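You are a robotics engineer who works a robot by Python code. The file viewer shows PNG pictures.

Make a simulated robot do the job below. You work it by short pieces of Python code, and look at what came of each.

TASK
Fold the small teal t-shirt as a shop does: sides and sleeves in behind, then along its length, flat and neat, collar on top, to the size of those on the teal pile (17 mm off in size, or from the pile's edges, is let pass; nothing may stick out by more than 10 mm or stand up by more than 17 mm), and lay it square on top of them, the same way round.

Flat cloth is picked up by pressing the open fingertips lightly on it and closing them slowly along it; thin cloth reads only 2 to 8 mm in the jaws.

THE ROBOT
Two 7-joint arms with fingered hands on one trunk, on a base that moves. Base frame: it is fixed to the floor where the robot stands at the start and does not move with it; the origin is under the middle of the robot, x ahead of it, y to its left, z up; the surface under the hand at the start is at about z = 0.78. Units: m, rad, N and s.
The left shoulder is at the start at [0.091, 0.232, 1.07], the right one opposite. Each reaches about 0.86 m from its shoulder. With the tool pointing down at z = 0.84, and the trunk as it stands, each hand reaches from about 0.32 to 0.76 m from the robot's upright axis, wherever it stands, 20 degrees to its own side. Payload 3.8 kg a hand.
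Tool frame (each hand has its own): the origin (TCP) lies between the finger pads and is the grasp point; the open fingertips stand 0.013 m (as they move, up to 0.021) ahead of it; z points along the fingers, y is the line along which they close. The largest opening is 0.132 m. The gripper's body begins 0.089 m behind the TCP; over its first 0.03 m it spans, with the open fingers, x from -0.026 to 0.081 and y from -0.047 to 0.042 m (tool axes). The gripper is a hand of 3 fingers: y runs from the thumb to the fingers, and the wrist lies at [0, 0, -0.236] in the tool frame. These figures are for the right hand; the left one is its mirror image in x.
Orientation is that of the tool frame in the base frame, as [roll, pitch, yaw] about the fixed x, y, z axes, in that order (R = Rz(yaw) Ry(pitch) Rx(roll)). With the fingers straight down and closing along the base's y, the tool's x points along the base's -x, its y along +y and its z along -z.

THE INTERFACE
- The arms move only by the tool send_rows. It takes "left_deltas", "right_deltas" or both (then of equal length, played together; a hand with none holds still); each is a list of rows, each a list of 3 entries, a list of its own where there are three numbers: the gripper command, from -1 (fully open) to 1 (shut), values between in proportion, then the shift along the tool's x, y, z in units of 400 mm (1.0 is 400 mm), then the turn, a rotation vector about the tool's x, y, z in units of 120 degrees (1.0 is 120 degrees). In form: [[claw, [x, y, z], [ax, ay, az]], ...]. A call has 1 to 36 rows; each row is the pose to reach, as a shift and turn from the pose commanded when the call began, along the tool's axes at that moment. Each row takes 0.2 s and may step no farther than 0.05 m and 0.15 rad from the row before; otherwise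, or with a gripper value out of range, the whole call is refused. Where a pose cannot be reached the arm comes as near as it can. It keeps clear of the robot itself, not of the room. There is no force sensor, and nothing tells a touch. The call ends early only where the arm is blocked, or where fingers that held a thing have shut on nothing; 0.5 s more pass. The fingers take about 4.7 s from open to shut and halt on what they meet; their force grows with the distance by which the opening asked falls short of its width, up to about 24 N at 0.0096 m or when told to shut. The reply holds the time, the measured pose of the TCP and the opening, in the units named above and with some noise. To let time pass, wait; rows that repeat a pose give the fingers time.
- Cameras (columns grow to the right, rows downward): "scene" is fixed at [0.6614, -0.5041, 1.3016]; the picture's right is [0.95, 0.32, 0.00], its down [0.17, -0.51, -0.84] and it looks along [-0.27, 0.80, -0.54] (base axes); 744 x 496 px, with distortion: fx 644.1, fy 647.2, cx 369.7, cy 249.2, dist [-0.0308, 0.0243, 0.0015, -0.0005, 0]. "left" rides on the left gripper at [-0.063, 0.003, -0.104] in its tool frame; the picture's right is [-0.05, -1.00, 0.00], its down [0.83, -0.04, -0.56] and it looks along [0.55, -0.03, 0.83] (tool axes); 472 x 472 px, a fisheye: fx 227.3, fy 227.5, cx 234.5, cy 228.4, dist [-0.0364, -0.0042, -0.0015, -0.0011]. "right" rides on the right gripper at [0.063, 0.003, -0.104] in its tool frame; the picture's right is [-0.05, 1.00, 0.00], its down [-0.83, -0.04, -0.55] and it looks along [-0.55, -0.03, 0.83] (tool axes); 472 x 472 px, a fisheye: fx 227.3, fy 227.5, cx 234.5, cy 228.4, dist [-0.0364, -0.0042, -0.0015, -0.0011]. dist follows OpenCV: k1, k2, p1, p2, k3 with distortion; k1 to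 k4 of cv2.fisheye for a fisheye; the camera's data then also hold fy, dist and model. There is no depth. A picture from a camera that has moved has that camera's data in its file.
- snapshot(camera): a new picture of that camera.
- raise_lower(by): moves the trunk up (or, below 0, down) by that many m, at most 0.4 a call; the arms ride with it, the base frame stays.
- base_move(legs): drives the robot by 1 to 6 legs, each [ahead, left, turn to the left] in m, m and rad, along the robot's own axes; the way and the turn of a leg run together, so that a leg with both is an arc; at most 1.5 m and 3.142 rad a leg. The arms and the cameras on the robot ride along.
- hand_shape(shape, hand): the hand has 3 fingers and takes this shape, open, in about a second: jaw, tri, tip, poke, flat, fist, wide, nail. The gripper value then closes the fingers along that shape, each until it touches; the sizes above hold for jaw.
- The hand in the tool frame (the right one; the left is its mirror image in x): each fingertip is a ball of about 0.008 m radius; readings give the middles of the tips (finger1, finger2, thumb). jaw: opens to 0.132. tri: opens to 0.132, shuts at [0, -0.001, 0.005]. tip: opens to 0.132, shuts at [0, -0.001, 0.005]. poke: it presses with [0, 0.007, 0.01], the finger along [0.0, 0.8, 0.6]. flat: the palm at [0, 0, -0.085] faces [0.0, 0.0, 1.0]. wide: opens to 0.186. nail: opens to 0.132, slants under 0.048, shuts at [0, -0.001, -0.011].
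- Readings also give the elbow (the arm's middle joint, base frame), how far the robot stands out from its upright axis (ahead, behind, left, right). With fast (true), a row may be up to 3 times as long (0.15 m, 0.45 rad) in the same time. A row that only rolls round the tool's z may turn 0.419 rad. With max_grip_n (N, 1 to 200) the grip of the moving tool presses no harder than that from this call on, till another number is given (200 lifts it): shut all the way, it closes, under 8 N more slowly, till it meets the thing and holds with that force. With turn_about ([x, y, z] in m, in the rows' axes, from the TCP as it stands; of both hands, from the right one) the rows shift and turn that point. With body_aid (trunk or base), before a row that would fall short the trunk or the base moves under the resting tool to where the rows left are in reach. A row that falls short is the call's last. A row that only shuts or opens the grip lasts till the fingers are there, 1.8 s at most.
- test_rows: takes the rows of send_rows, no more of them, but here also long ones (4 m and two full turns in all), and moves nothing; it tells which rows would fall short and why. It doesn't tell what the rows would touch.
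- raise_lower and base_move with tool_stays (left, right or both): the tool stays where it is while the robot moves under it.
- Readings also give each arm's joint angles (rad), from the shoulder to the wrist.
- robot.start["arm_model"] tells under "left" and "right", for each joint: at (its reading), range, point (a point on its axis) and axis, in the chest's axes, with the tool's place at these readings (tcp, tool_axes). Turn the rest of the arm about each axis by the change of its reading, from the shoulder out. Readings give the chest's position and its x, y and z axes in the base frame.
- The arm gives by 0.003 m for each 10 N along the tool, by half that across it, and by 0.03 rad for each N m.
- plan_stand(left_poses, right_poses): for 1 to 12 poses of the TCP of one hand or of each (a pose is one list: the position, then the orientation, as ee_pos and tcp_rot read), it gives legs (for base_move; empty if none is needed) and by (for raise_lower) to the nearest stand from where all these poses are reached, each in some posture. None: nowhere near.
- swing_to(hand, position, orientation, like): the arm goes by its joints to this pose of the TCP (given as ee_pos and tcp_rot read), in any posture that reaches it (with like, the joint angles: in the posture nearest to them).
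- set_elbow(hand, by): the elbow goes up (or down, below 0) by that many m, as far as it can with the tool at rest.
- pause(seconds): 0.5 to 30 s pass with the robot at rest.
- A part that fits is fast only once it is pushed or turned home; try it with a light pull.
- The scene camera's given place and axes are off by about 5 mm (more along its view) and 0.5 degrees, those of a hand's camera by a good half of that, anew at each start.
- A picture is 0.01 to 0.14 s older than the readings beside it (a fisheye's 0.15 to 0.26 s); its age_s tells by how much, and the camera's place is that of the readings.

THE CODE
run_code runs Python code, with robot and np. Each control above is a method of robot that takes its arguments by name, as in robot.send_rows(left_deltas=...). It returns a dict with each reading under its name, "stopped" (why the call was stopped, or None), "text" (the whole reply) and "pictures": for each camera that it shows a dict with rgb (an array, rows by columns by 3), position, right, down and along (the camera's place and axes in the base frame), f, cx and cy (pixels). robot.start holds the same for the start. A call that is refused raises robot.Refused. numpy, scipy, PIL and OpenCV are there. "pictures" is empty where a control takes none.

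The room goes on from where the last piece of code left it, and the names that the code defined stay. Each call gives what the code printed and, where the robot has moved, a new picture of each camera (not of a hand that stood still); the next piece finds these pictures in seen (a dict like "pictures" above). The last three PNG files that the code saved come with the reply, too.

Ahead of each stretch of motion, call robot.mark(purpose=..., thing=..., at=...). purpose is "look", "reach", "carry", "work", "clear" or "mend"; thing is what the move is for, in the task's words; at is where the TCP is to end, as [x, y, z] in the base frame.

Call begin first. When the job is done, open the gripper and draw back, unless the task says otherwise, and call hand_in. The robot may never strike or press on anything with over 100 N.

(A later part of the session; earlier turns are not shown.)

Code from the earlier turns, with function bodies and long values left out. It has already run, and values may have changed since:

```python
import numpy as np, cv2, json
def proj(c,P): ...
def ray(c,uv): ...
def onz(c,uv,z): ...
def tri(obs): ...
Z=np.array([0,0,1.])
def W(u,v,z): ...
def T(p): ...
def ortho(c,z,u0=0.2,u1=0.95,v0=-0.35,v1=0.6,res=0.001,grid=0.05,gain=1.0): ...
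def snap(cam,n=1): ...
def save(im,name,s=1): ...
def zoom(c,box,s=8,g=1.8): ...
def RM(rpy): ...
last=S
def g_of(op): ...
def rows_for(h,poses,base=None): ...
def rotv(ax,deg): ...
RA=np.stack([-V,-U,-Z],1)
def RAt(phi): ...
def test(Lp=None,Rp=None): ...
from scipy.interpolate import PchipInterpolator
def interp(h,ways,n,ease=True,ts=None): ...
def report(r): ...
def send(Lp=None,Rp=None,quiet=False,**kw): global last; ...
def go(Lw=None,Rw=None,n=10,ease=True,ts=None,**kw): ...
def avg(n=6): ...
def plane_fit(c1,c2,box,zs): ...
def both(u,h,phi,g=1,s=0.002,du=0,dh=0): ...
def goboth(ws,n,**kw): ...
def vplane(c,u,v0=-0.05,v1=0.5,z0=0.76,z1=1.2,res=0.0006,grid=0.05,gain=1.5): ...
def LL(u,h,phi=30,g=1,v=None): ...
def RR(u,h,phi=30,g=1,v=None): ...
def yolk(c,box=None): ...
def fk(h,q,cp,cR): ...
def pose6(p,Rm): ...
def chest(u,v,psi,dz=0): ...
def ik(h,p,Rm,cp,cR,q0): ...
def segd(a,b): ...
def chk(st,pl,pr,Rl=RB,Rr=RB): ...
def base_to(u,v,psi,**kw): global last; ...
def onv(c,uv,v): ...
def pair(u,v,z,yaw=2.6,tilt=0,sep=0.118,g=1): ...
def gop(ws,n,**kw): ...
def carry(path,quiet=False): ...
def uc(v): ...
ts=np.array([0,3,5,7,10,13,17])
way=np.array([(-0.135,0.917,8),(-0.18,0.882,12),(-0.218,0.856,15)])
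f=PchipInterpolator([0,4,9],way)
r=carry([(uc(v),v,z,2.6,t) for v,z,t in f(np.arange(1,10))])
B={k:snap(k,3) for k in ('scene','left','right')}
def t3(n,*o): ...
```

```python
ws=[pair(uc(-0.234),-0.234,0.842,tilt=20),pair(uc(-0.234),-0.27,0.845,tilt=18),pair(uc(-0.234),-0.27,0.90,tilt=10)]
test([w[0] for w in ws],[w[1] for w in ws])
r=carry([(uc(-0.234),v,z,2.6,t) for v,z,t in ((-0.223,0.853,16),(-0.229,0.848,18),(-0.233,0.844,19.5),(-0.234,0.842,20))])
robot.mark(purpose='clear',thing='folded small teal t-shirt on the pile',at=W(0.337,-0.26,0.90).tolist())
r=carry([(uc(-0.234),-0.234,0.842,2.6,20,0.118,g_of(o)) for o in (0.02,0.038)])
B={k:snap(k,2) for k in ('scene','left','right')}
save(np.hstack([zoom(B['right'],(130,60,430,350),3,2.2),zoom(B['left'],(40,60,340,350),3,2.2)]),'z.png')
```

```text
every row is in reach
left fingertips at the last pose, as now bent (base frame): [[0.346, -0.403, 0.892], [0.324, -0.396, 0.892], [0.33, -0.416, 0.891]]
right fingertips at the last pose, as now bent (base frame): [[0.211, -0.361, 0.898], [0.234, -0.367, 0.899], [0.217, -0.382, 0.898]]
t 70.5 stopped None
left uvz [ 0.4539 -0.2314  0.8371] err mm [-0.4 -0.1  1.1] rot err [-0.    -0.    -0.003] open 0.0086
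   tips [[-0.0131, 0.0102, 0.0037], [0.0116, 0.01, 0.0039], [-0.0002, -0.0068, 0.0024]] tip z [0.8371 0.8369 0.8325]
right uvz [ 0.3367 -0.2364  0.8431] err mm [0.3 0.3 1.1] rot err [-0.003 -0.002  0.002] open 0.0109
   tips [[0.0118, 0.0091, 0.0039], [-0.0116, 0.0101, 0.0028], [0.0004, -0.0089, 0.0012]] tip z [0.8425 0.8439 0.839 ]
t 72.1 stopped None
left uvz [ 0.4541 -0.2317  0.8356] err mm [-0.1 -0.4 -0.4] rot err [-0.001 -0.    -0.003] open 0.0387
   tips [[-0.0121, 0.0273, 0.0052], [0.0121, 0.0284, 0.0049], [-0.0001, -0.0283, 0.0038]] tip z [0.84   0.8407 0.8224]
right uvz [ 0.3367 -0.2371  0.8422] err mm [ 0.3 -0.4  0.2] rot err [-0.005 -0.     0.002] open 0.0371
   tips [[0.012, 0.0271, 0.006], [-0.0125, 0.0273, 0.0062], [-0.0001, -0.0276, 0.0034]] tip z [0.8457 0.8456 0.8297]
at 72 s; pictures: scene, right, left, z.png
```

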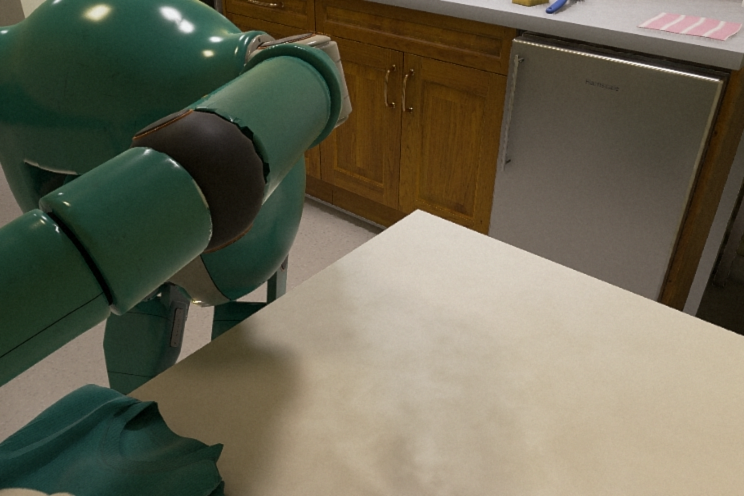

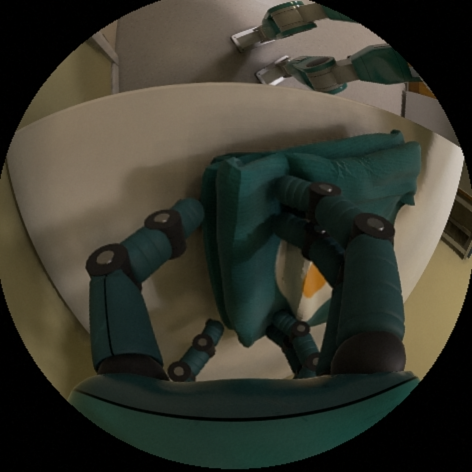

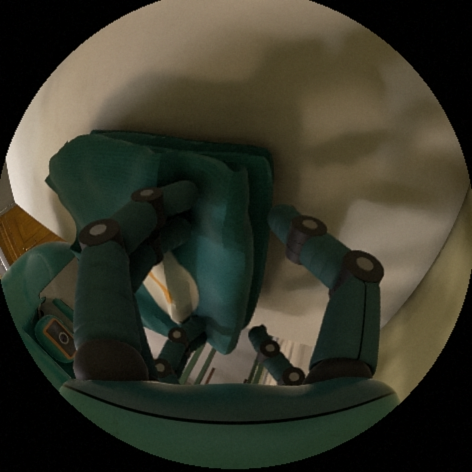

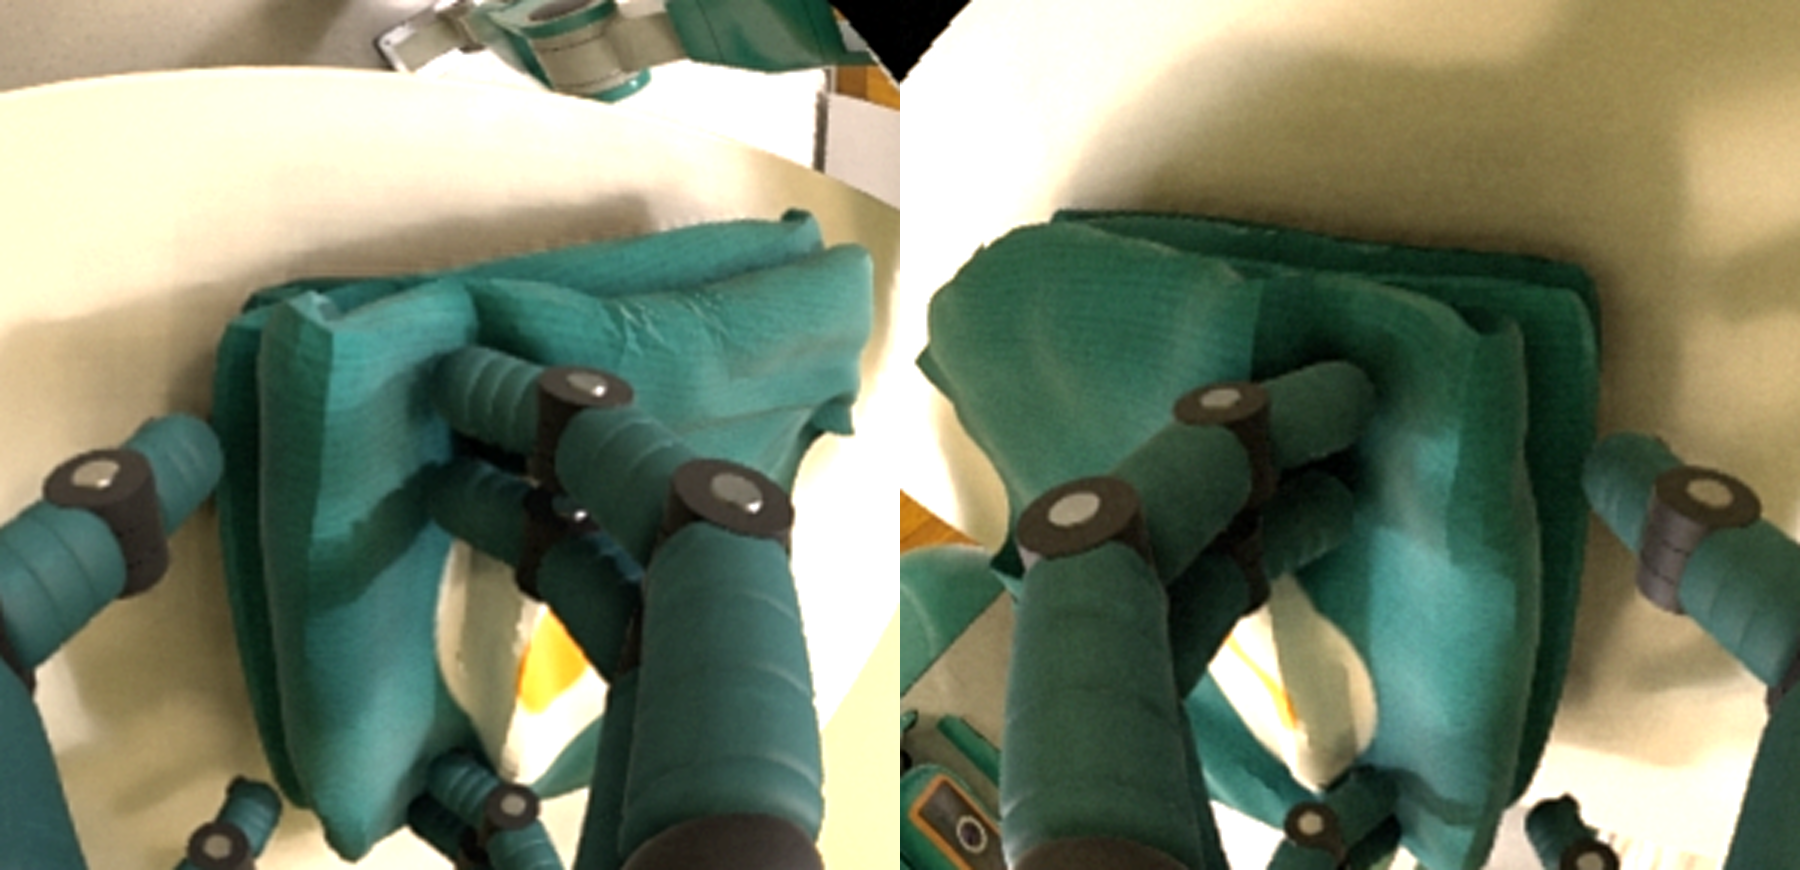

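```python
g3=g_of(0.038); u3=uc(-0.234)
r=carry([(u3,v,z,2.6,20,0.118,g3) for v,z in ((-0.238,0.842),(-0.243,0.842),(-0.248,0.842),(-0.252,0.842))])
B={k:snap(k,2) for k in ('scene','left','right')}
save(np.hstack([zoom(B['right'],(130,60,430,350),3,2.2),zoom(B['left'],(40,60,340,350),3,2.2)]),'z.png')
```

```text
t 73.3 stopped None
left uvz [ 0.4542 -0.2493  0.8355] err mm [-0.1 -0.  -0.5] rot err [-0.001 -0.002 -0.003] open 0.0381
   tips [[-0.0121, 0.0273, 0.0052], [0.0119, 0.0272, 0.0052], [-0.0001, -0.0283, 0.0038]] tip z [0.8399 0.8399 0.8223]
right uvz [ 0.3357 -0.2553  0.8425] err mm [-0.7 -0.6  0.5] rot err [-0.003 -0.     0.002] open 0.0374
   tips [[0.012, 0.0271, 0.006], [-0.0125, 0.0273, 0.0062], [-0.0001, -0.0276, 0.0034]] tip z [0.846  0.8459 0.83  ]
at 73 s; pictures: scene, right, left, z.png
```

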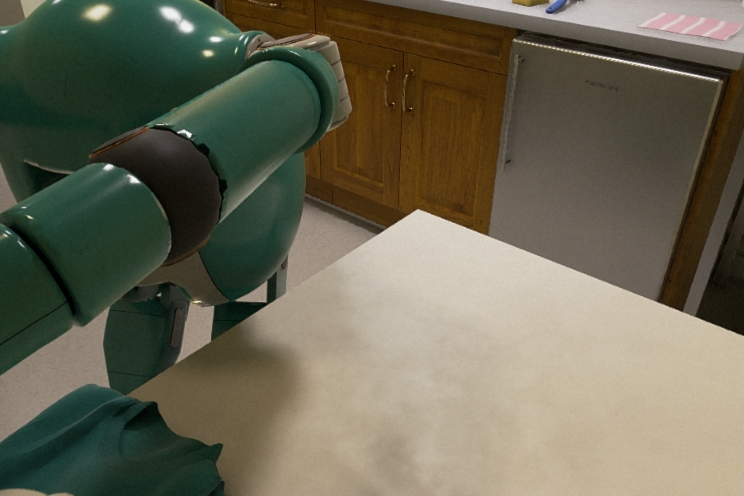

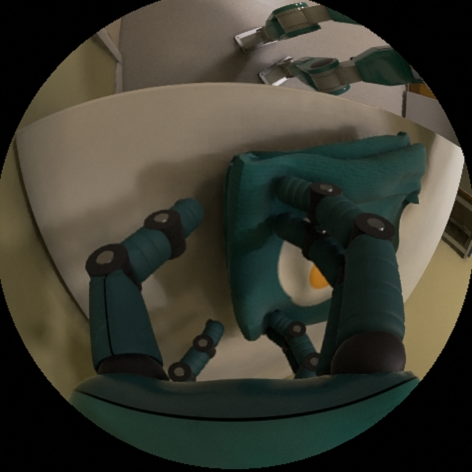

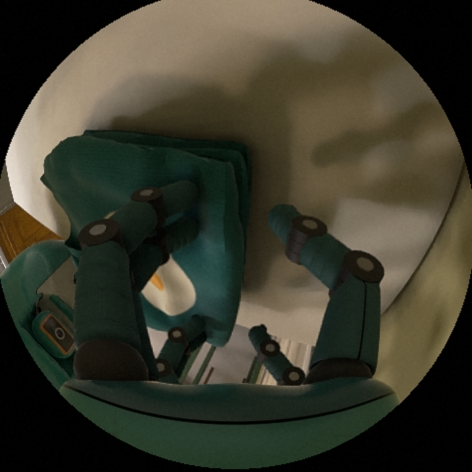

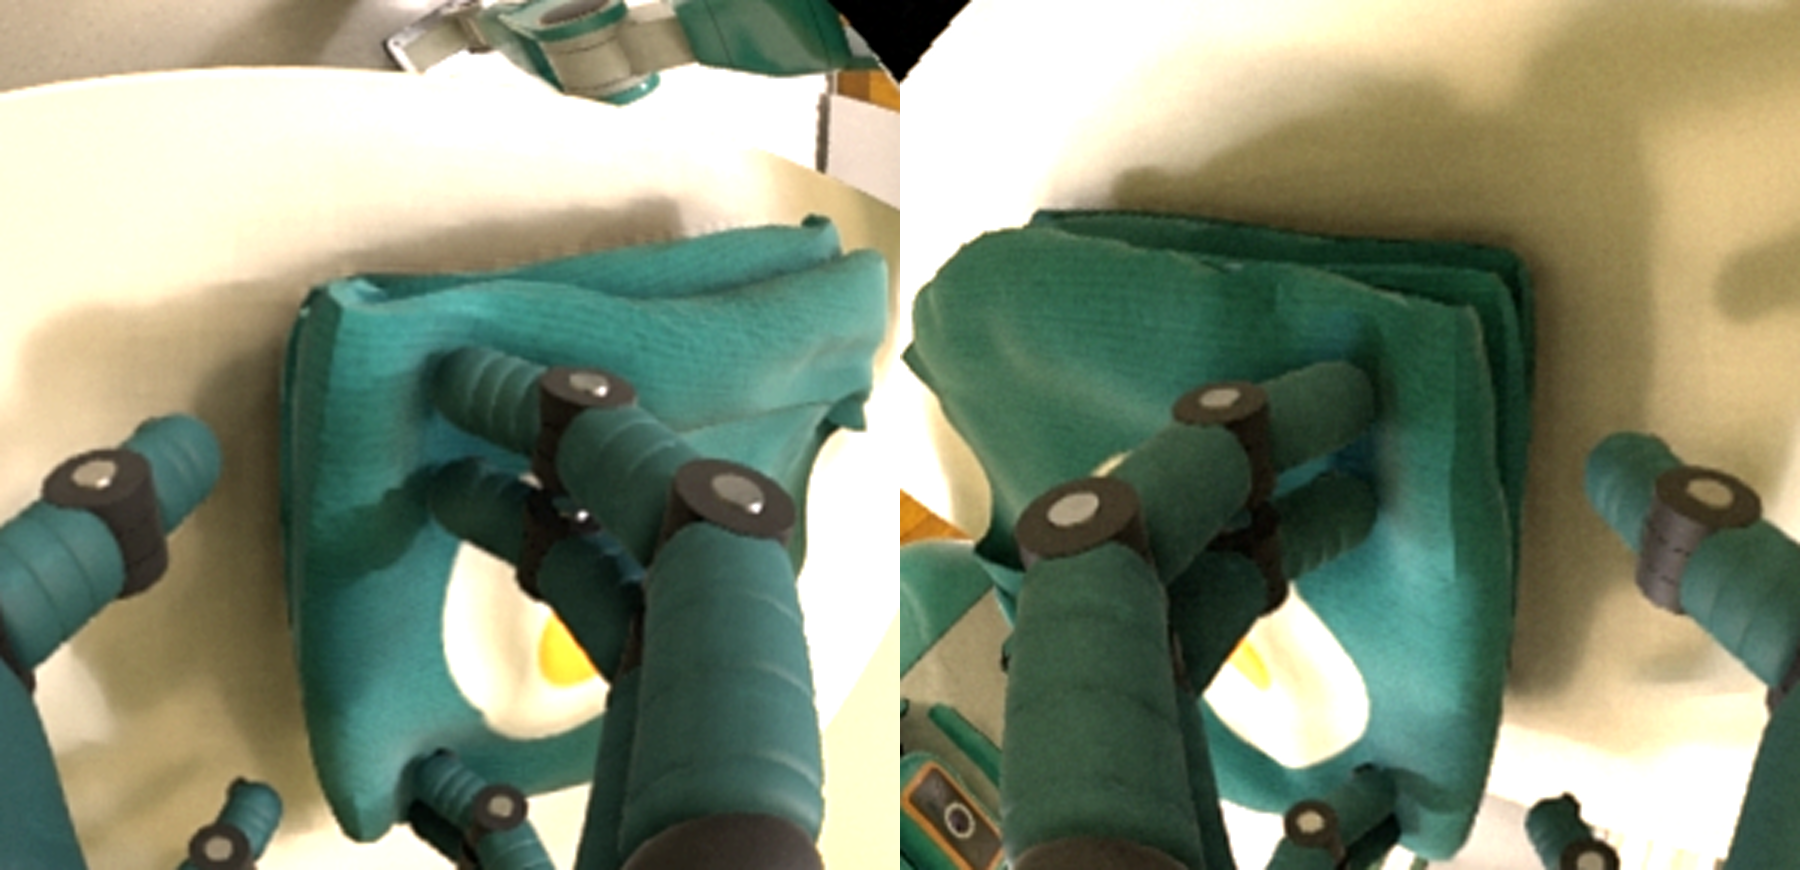

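```python
g4=g_of(0.05)
w1=pair(u3,-0.25,0.875,2.6,16,0.122,g3); w2=pair(0.389,-0.135,0.95,2.6,0,0.17,g4)
r=gop([w1,w2],11,ts=[0.3,1])
K={k:snap(k,4) for k in ('scene','left','right')}
PILE=np.array([(0.296,-0.058),(0.313,-0.241),(0.483,-0.233),(0.472,-0.046),(0.430,-0.027),(0.329,-0.033),(0.296,-0.058)])
def top(c,z,gain=1.8,res=0.0004,box=(0.26,0.52,-0.28,0.0)):
    im=ortho(c,z,*box,res,gain=gain)
    pts=np.stack([(box[3]-PILE[:,1])/res,(box[1]-PILE[:,0])/res],1).astype(np.int32)
    cv2.polylines(im,[pts],False,(255,0,255),1); return im
save(np.hstack([top(K['left'],0.832),top(K['right'],0.838)]),'p.png')
save(zoom(K['scene'],(0,340,260,496),5,2.2),'z2.png')
```

```text
t 75.9 stopped None
left uvz [ 0.4733 -0.1316  0.9435] err mm [-0.6 -0.4 -0.5] rot err [-0.002  0.003 -0.002] open 0.0493
   tips [[-0.0121, 0.0332, 0.0051], [0.0122, 0.0325, 0.0043], [-0.0003, -0.0346, 0.0039]] tip z [0.9383 0.9392 0.9397]
right uvz [ 0.3043 -0.1394  0.9505] err mm [ 0.2 -0.5  0.5] rot err [ 0.002 -0.004 -0.002] open 0.0483
   tips [[0.0122, 0.0319, 0.0062], [-0.0121, 0.033, 0.0063], [0.0003, -0.0348, 0.0038]] tip z [0.9443 0.9443 0.9466]
at 76 s; pictures: scene, right, left, p.png, z2.png
```

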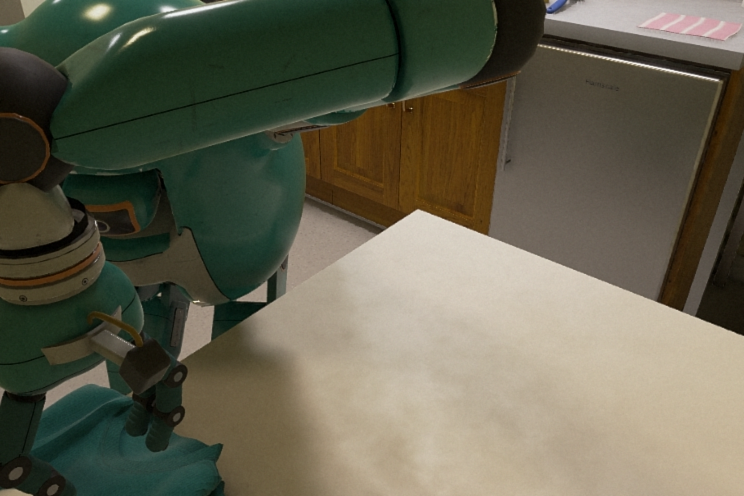

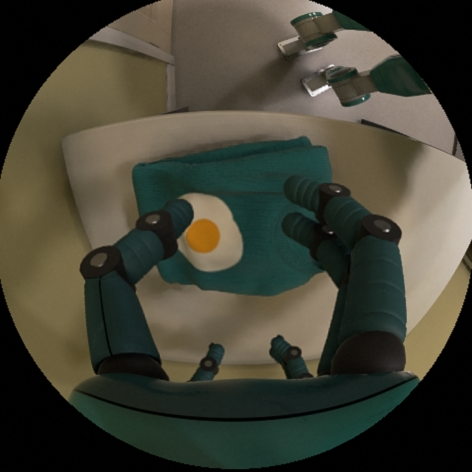

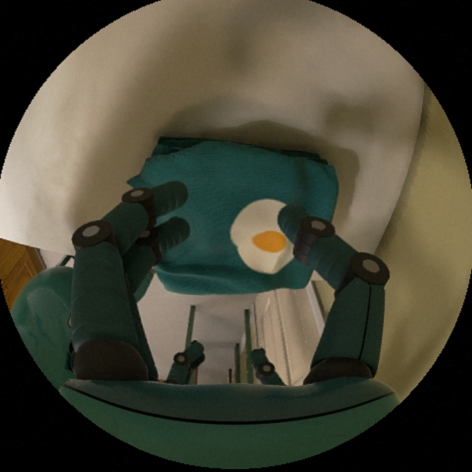

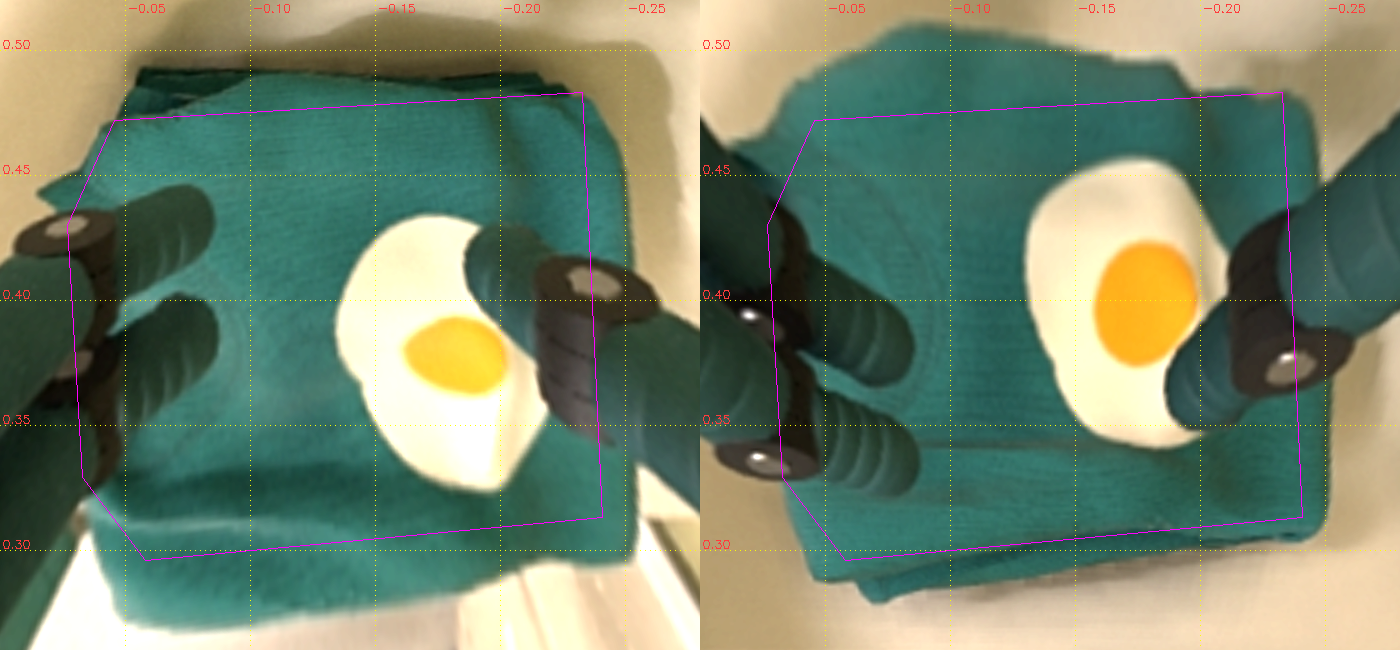

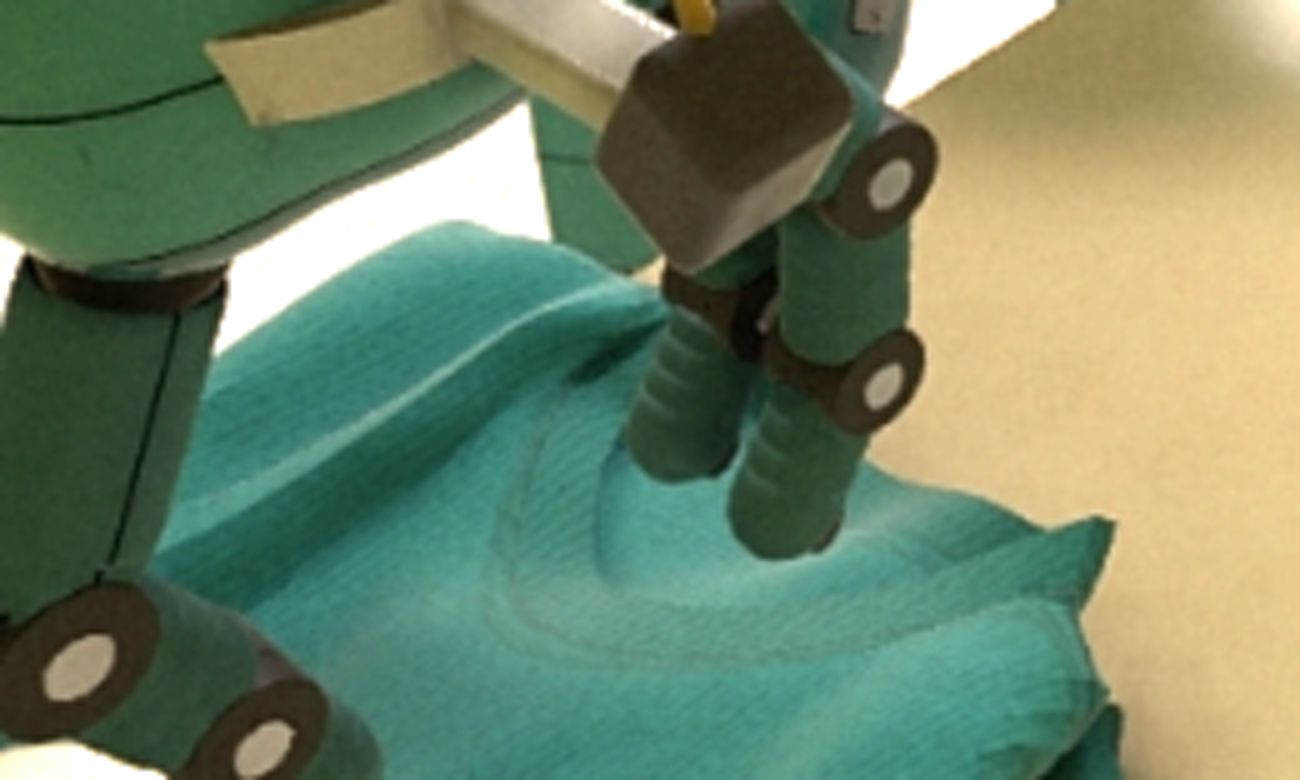

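```python
print(last['left_joint angles'],last['right_joint angles'])
def Y(deg,Rm=None): return rotv(Z,deg)@(RA if Rm is None else Rm)
Lw=[(W(0.48,-0.03,0.96),Y(-45),0),(W(0.48,0.0,0.96),RA,0)]
Rw=[(W(0.32,-0.09,0.93),Y(-45),0),(W(0.33,-0.06,0.85),RA,0)]
test(Lw,Rw)
Lw+=[(W(0.47,0.02,0.96),RA,0),(W(0.42,0.02,0.95),RA,0),(W(0.34,-0.04,0.92),RAt(15),0),(W(0.29,-0.085,0.83),RAt(20),0)]
Rw+=[(W(0.33,-0.14,0.97),Y(-60),0),(W(0.32,-0.24,1.02),Y(-120),0),(W(0.32,-0.27,1.02),Y(-170),0),(W(0.32,-0.27,1.02),Y(-170),0)]
test(Lw,Rw)
for a,b in zip(Lw,Rw): chk((0.038,0.203,-57),a[0],b[0],a[1],b[1])
```

```text
[2.429, 1.21, -1.707, 1.738, -1.164, 1.47, 0.438] [2.271, 0.688, -1.257, 1.724, 1.85, -1.653, -1.049]
every row is in reach
left fingertips at the last pose, as now bent (base frame): [[0.423, -0.146, 0.955], [0.415, -0.168, 0.955], [0.481, -0.18, 0.956]]
right fingertips at the last pose, as now bent (base frame): [[0.254, -0.172, 0.844], [0.261, -0.149, 0.844], [0.32, -0.184, 0.846]]
every row is in reach
left fingertips at the last pose, as now bent (base frame): [[0.218, -0.16, 0.814], [0.211, -0.183, 0.814], [0.273, -0.193, 0.838]]
right fingertips at the last pose, as now bent (base frame): [[0.239, -0.359, 1.014], [0.235, -0.383, 1.014], [0.172, -0.359, 1.016]]
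(0.038, 0.203, -57) err 0.0 0.0 gap 0.171 relbow [ 0.06 -0.24  1.2 ] ql [ 2.8  1.5 -2.1  2.1 -1.1  1.4  1.1] qr [ 2.5  0.6 -1.5  1.7  2.  -1.4 -1.7]
(0.038, 0.203, -57) err 0.0 0.0 gap 0.162 relbow [ 0.1  -0.23  1.16] ql [ 3.   1.6 -2.2  2.1 -1.1  1.4  1.9] qr [ 2.4  0.5 -1.6  1.8  1.8 -1.3 -2.4]
(0.038, 0.203, -57) err 0.0 0.0 gap 0.212 relbow [ 0.05 -0.24  1.22] ql [ 3.   1.6 -2.2  2.2 -1.1  1.4  2. ] qr [ 2.5  0.6 -1.5  1.6  2.1 -1.5 -1.7]
(0.038, 0.203, -57) err 0.0 0.0 gap 0.278 relbow [ 0.02 -0.25  1.23] ql [ 3.   1.5 -2.2  2.3 -1.1  1.3  2.1] qr [ 2.6  0.7 -1.6  1.3  2.1 -1.6 -0.9]
(0.038, 0.203, -57) err 0.0 0.0 gap 0.23 relbow [ 0.02 -0.25  1.23] ql [ 2.5  1.  -1.6  2.3 -1.3  1.5  2.7] qr [ 2.5  0.7 -1.6  1.2  2.1 -1.6 -0.2]
(0.038, 0.203, -57) err 0.0 0.0 gap 0.207 relbow [ 0.02 -0.25  1.23] ql [ 2.3  0.7 -1.7  2.2 -1.5  1.5  2.9] qr [ 2.5  0.7 -1.6  1.2  2.1 -1.6 -0.2]
at 76 s; pictures: scene
```

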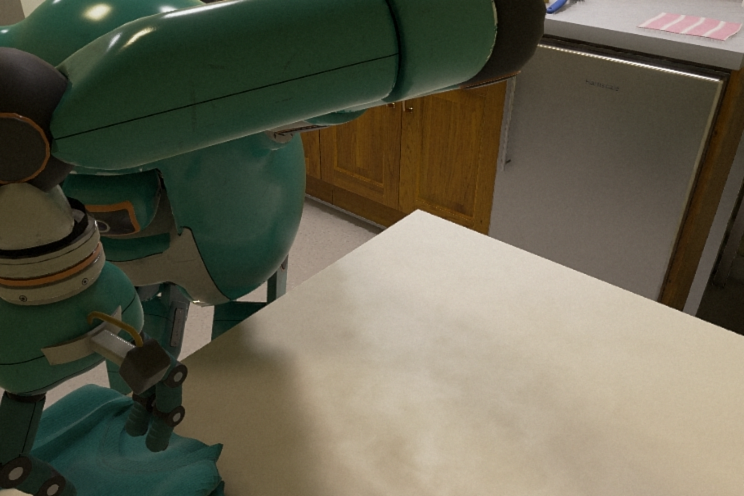

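```python
robot.mark(purpose='mend',thing='small teal t-shirt, too wide: take its near crease at the shoulder to refold it',at=W(0.328,-0.06,0.853).tolist())
g5=g_of(0.036)
r=go([(W(0.485,-0.02,0.945),RA,g5)],[(W(0.328,-0.062,0.895),RA,g5)],n=14)
M={k:snap(k,4) for k in ('scene','left','right')}
save(np.hstack([top(M['left'],0.845,box=(0.26,0.52,-0.26,0.02)),top(M['right'],0.85,box=(0.26,0.52,-0.26,0.02))]),'p.png')
save(np.hstack([zoom(M['right'],(110,60,370,300),3,2.2),zoom(M['left'],(40,170,300,410),3,2.2)]),'z.png')
save(zoom(M['scene'],(0,340,260,496),5,2.2),'z2.png')
```

```text
t 79.1 stopped None
left uvz [ 0.485  -0.0202  0.9451] err mm [-0.  -0.2  0.1] rot err [ 0.    -0.002  0.004] open 0.0371
   tips [[-0.0121, 0.0275, 0.005], [0.0118, 0.027, 0.0047], [-0.0003, -0.0276, 0.0049]] tip z [0.9401 0.9404 0.9402]
right uvz [ 0.328  -0.0622  0.8955] err mm [ 0.  -0.2  0.5] rot err [-0.002  0.    -0.   ] open 0.0368
   tips [[0.0118, 0.0262, 0.0055], [-0.0124, 0.0263, 0.0054], [0.0003, -0.0265, 0.0043]] tip z [0.89   0.8901 0.8912]
at 79 s; pictures: scene, right, left, p.png, z.png, z2.png
```

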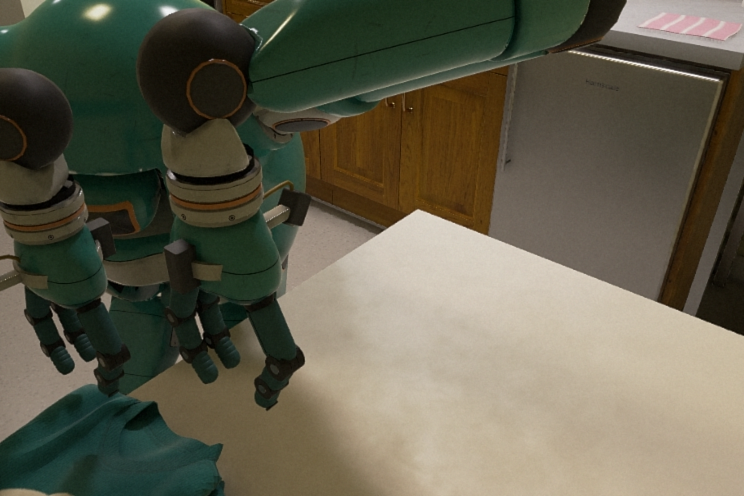

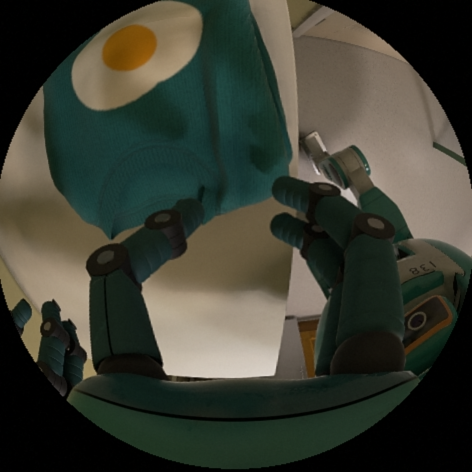

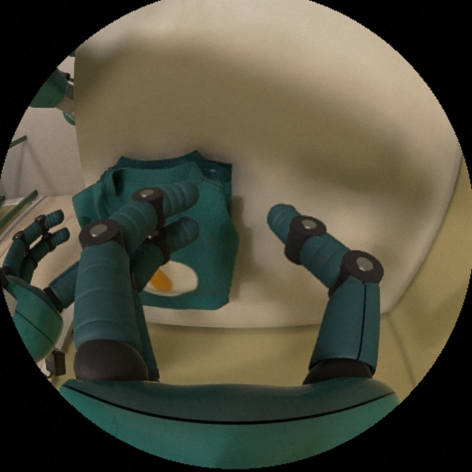

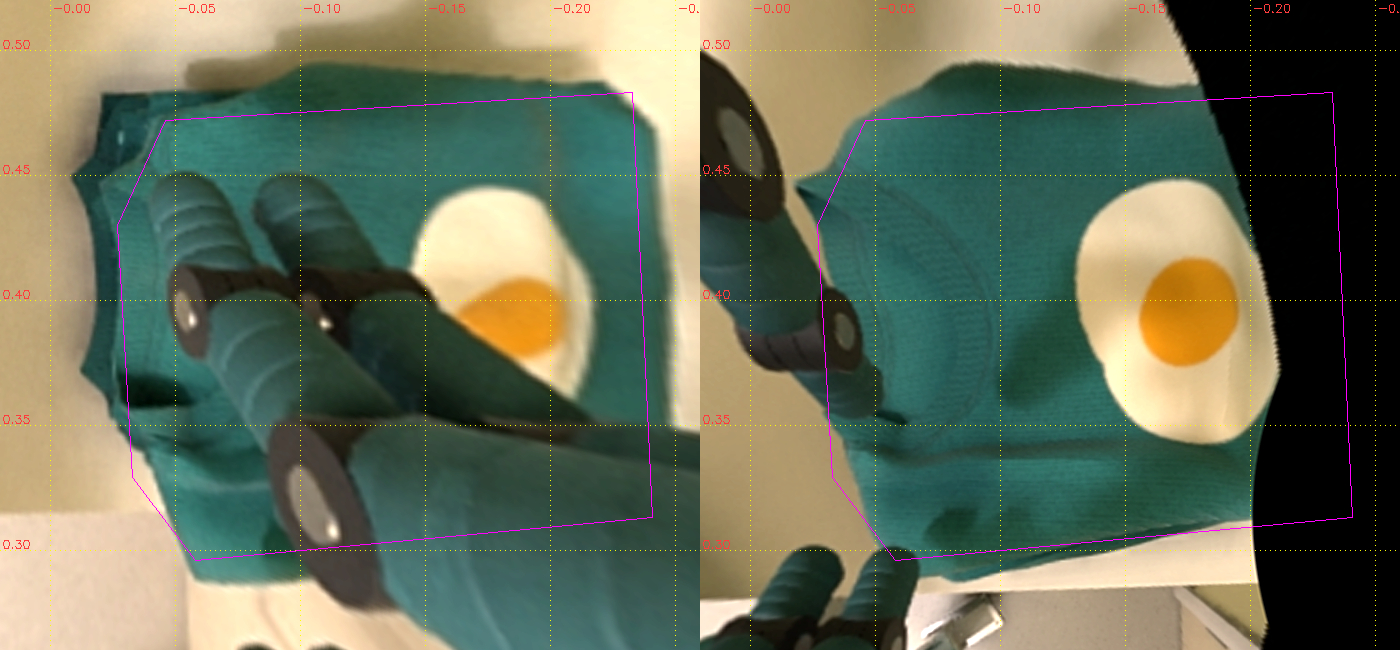

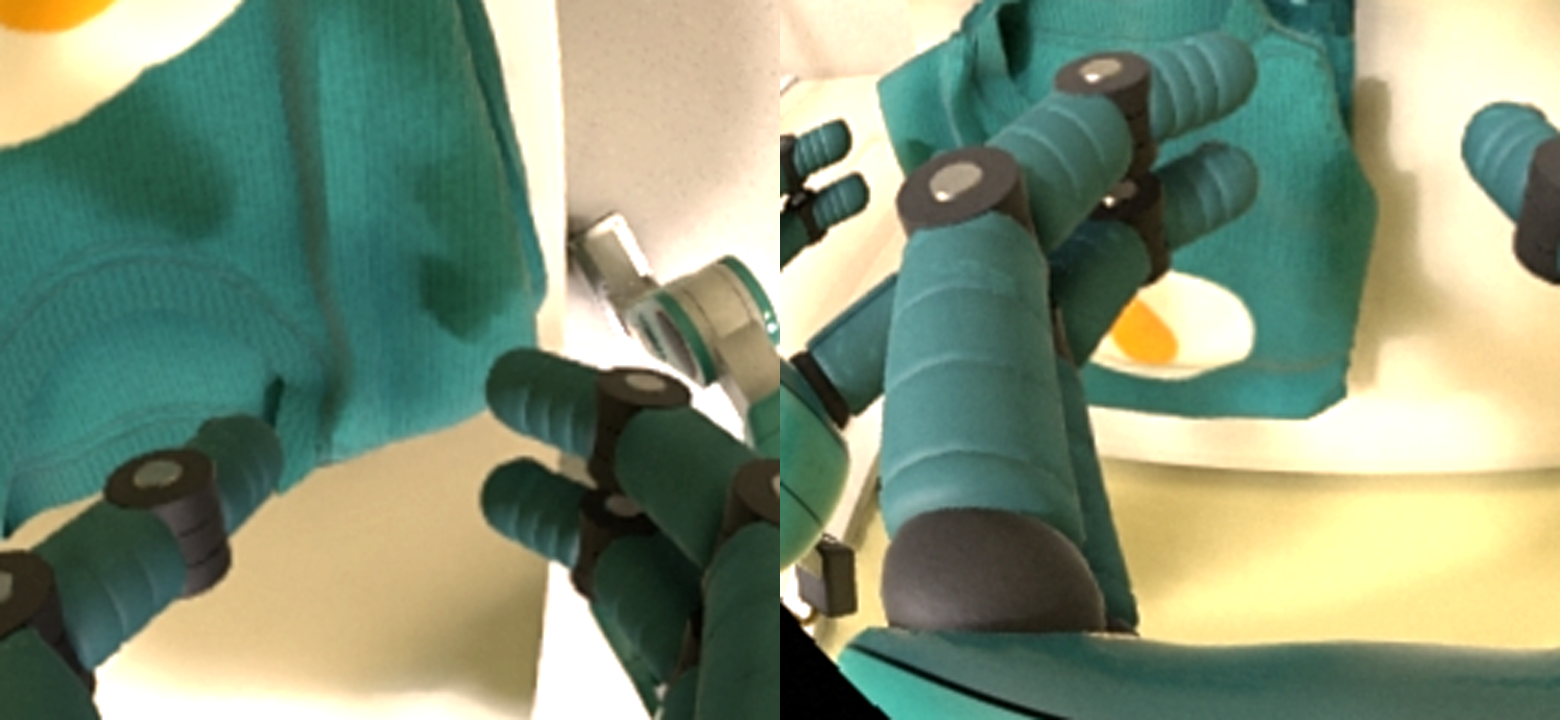

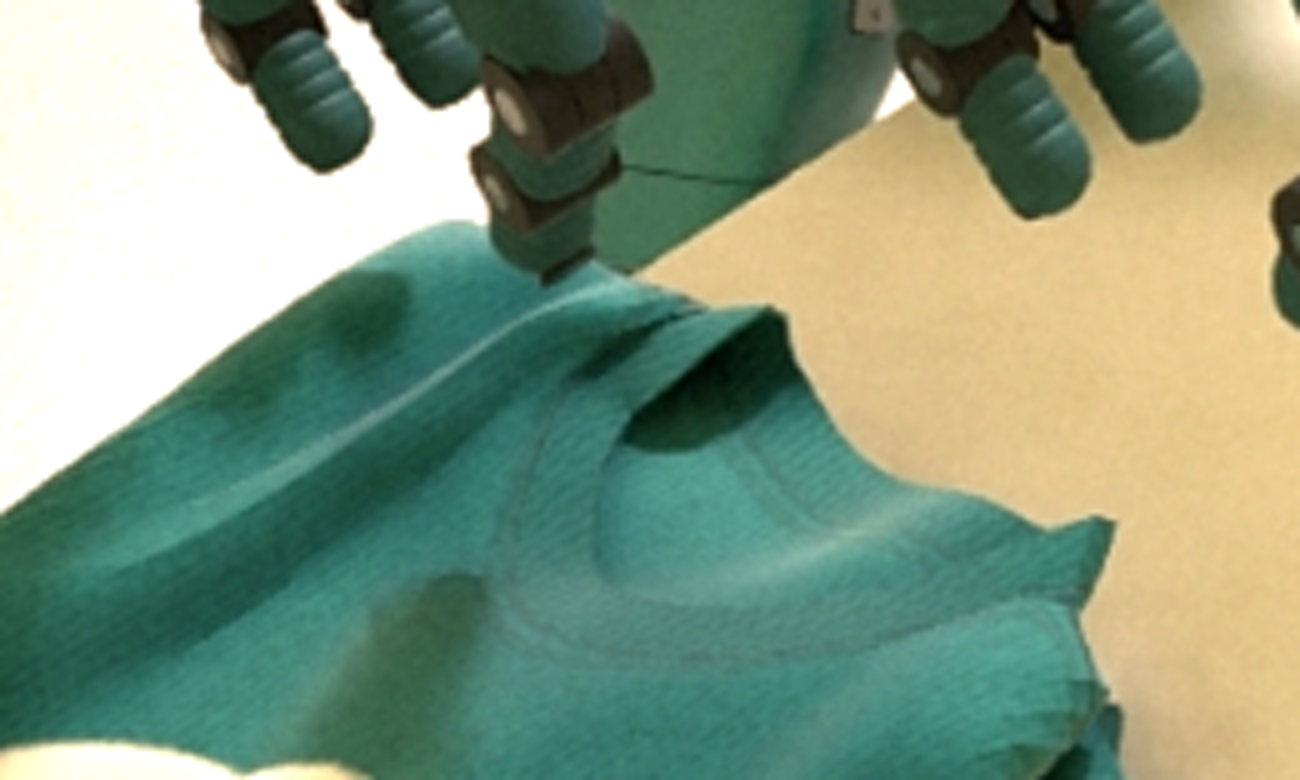

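```python
g6=g_of(0.042)
r=go(None,[(W(0.307,-0.072,0.878),RA,g6),(W(0.307,-0.072,0.854),RA,g6)],n=6,ts=[0.5,1],quiet=True)
r=send(None,[(W(0.307,-0.072,0.854),RA,g_of(o)) for o in (0.037,0.032,0.027,0.022,0.016,0.0,0.0)])
B={k:snap(k,2) for k in ('scene','left','right')}
save(np.hstack([zoom(B['right'],(110,60,370,300),3,2.2),zoom(B['left'],(20,130,280,370),3,2.2)]),'z.png')
save(zoom(B['scene'],(0,320,260,496),5,2.2),'z2.png')
```

```text
t 83.0 stopped None
left uvz [ 0.4848 -0.0206  0.945 ] err mm [-0.2 -0.6  0. ] rot err [0.001 0.001 0.001] open 0.0371
   tips [[-0.0121, 0.0275, 0.005], [0.0118, 0.027, 0.0047], [-0.0003, -0.0276, 0.0049]] tip z [0.94   0.9403 0.9401]
right uvz [ 0.307  -0.0728  0.8547] err mm [ 0.  -0.8  0.7] rot err [-0.002  0.    -0.001] open 0.0115
   tips [[0.0126, 0.01, 0.0034], [-0.0129, 0.0091, 0.0034], [-0.0004, -0.0068, 0.0011]] tip z [0.8513 0.8513 0.8536]
at 83 s; pictures: scene, right, z.png, z2.png
```

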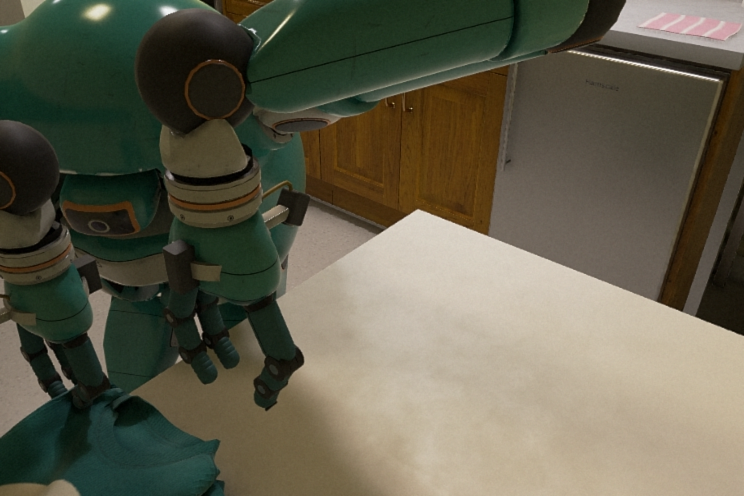

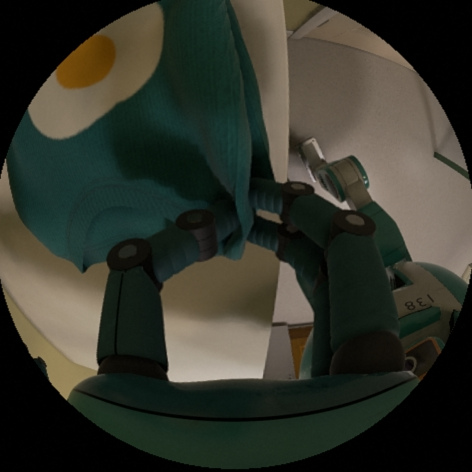

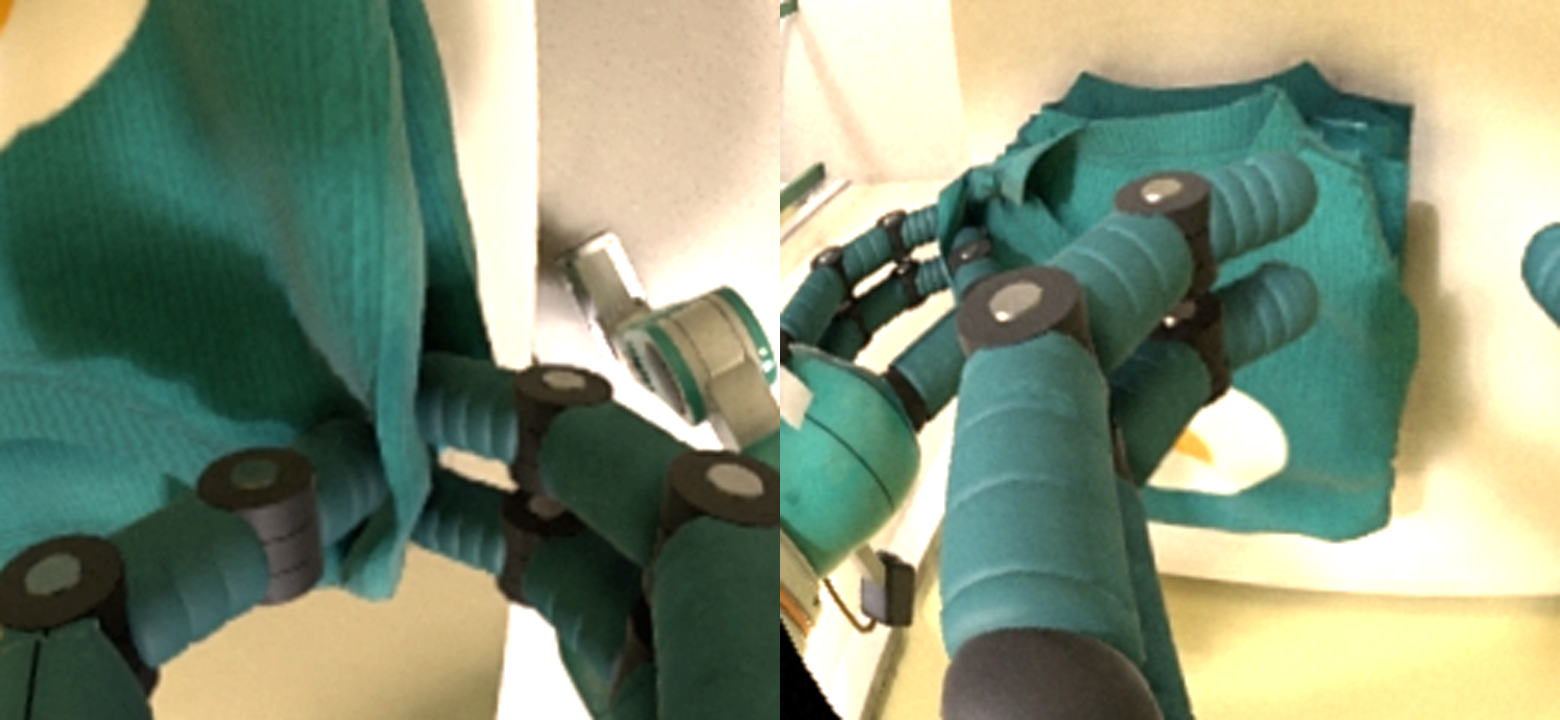

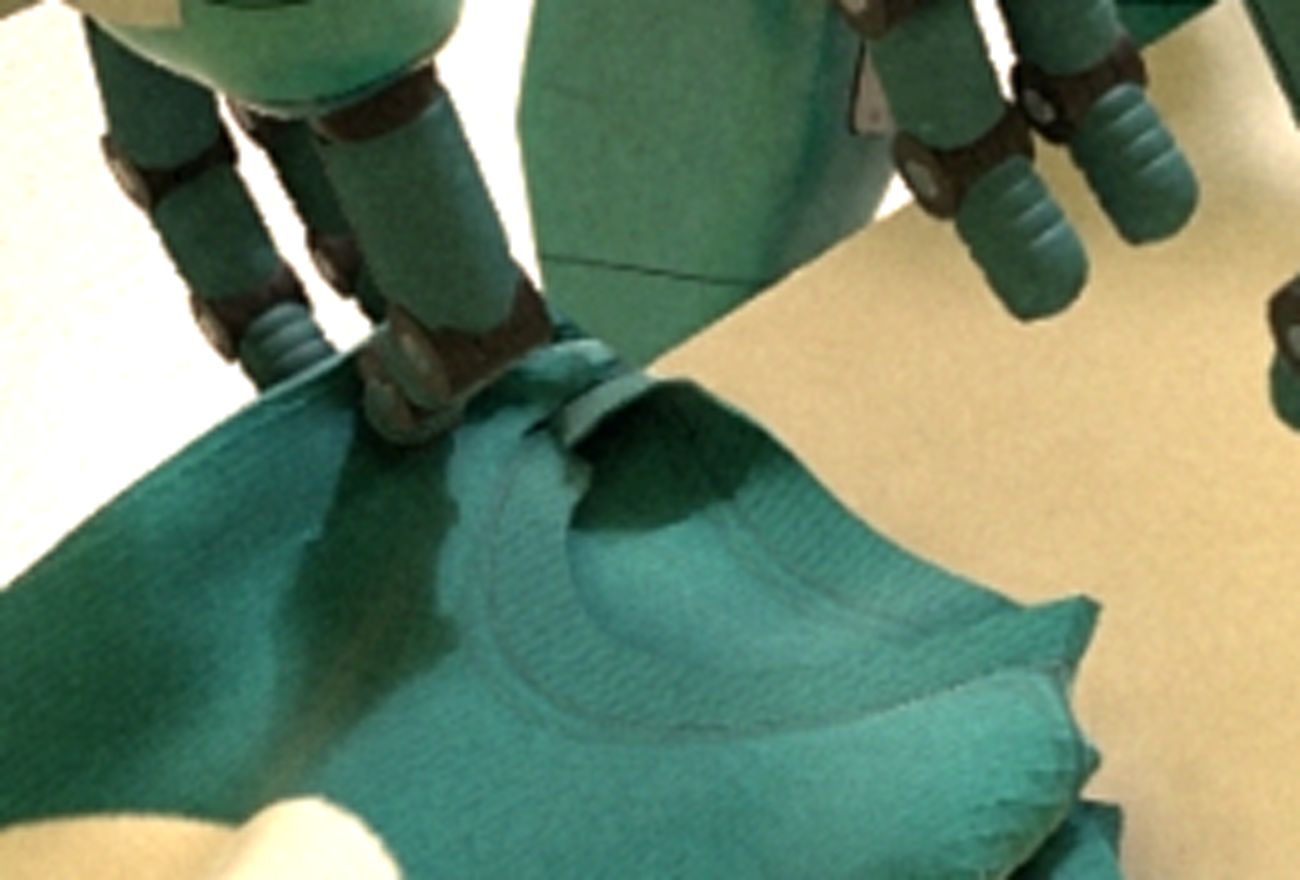

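```python
robot.mark(purpose='mend',thing='small teal t-shirt: open the lengthwise fold',at=W(0.315,-0.27,1.0).tolist())
Rw=[(W(0.309,-0.085,0.905),Y(-15),1),(W(0.312,-0.135,0.965),Y(-50),1),(W(0.314,-0.205,1.0),Y(-95),1),(W(0.315,-0.275,1.003),Y(-140),1)]
r=go([(W(0.46,-0.01,0.945),RA,g5),(W(0.43,-0.02,0.94),RAt(4),g5),(W(0.39,-0.035,0.93),RAt(8),g5),(W(0.35,-0.05,0.92),RAt(12),g5)],Rw,n=24)
B={k:snap(k,3) for k in ('scene','left','right')}
save(top(B['left'],0.82,box=(0.24,0.52,-0.28,0.02)),'p.png')
save(zoom(B['left'],(100,80,420,400),3,2.2),'z.png')
```

```text
Traceback (most recent call last):
  File "code43", line 4, in <module>
    r=go([(W(0.46,-0.01,0.945),RA,g5),(W(0.43,-0.02,0.94),RAt(4),g5),(W(0.39,-0.035,0.93),RAt(8),g5),(W(0.35,-0.05,0.92),RAt(12),g5)],Rw,n=24)
  File "code6", line 30, in go
    return send(interp('left',Lw,n,ease,ts) if Lw else None,interp('right',Rw,n,ease,ts) if Rw else None,**kw)
  File "code6", line 22, in send
    r=robot.send_rows(**kw); last=r
Refused: row 13 steps farther than a row can; nothing moved
at 83 s; pictures: scene
```

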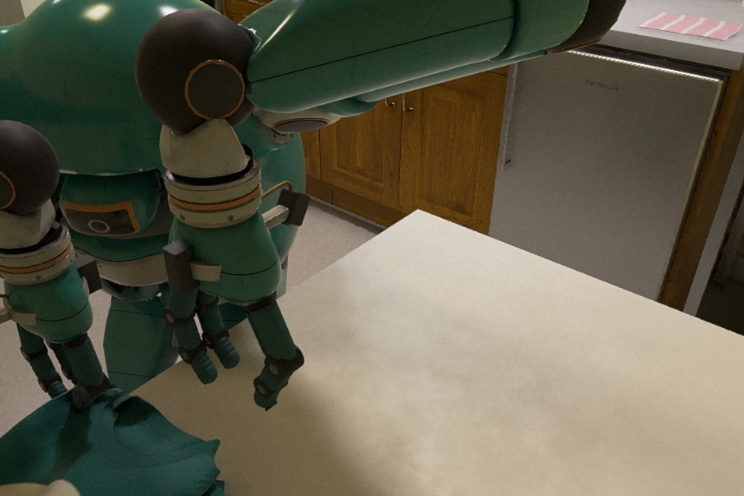

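```python
r=go([(W(0.47,-0.015,0.945),RA,g5),(W(0.44,-0.015,0.94),RAt(4),g5),(W(0.395,-0.03,0.93),RAt(8),g5),(W(0.35,-0.05,0.92),RAt(12),g5)],Rw,n=28)
B={k:snap(k,3) for k in ('scene','left','right')}
save(top(B['left'],0.82,box=(0.24,0.52,-0.28,0.02)),'p.png')
save(zoom(B['left'],(100,80,420,400),3,2.2),'z.png')
```

```text
t 89.1 stopped None
left uvz [ 0.3502 -0.0503  0.9199] err mm [ 0.2 -0.3 -0.1] rot err [ 0.002  0.005 -0.   ] open 0.0371
   tips [[-0.0121, 0.0275, 0.005], [0.0118, 0.027, 0.0047], [-0.0003, -0.0276, 0.0049]] tip z [0.9094 0.9098 0.9207]
right uvz [ 0.3152 -0.2757  1.0034] err mm [ 0.2 -0.7  0.4] rot err [ 0.    -0.     0.002] open 0.0074
   tips [[0.0122, 0.0088, 0.0039], [-0.012, 0.0079, 0.0046], [-0.001, -0.0058, 0.0009]] tip z [0.9995 0.9988 1.0025]
at 89 s; pictures: scene, right, left, p.png, z.png
```

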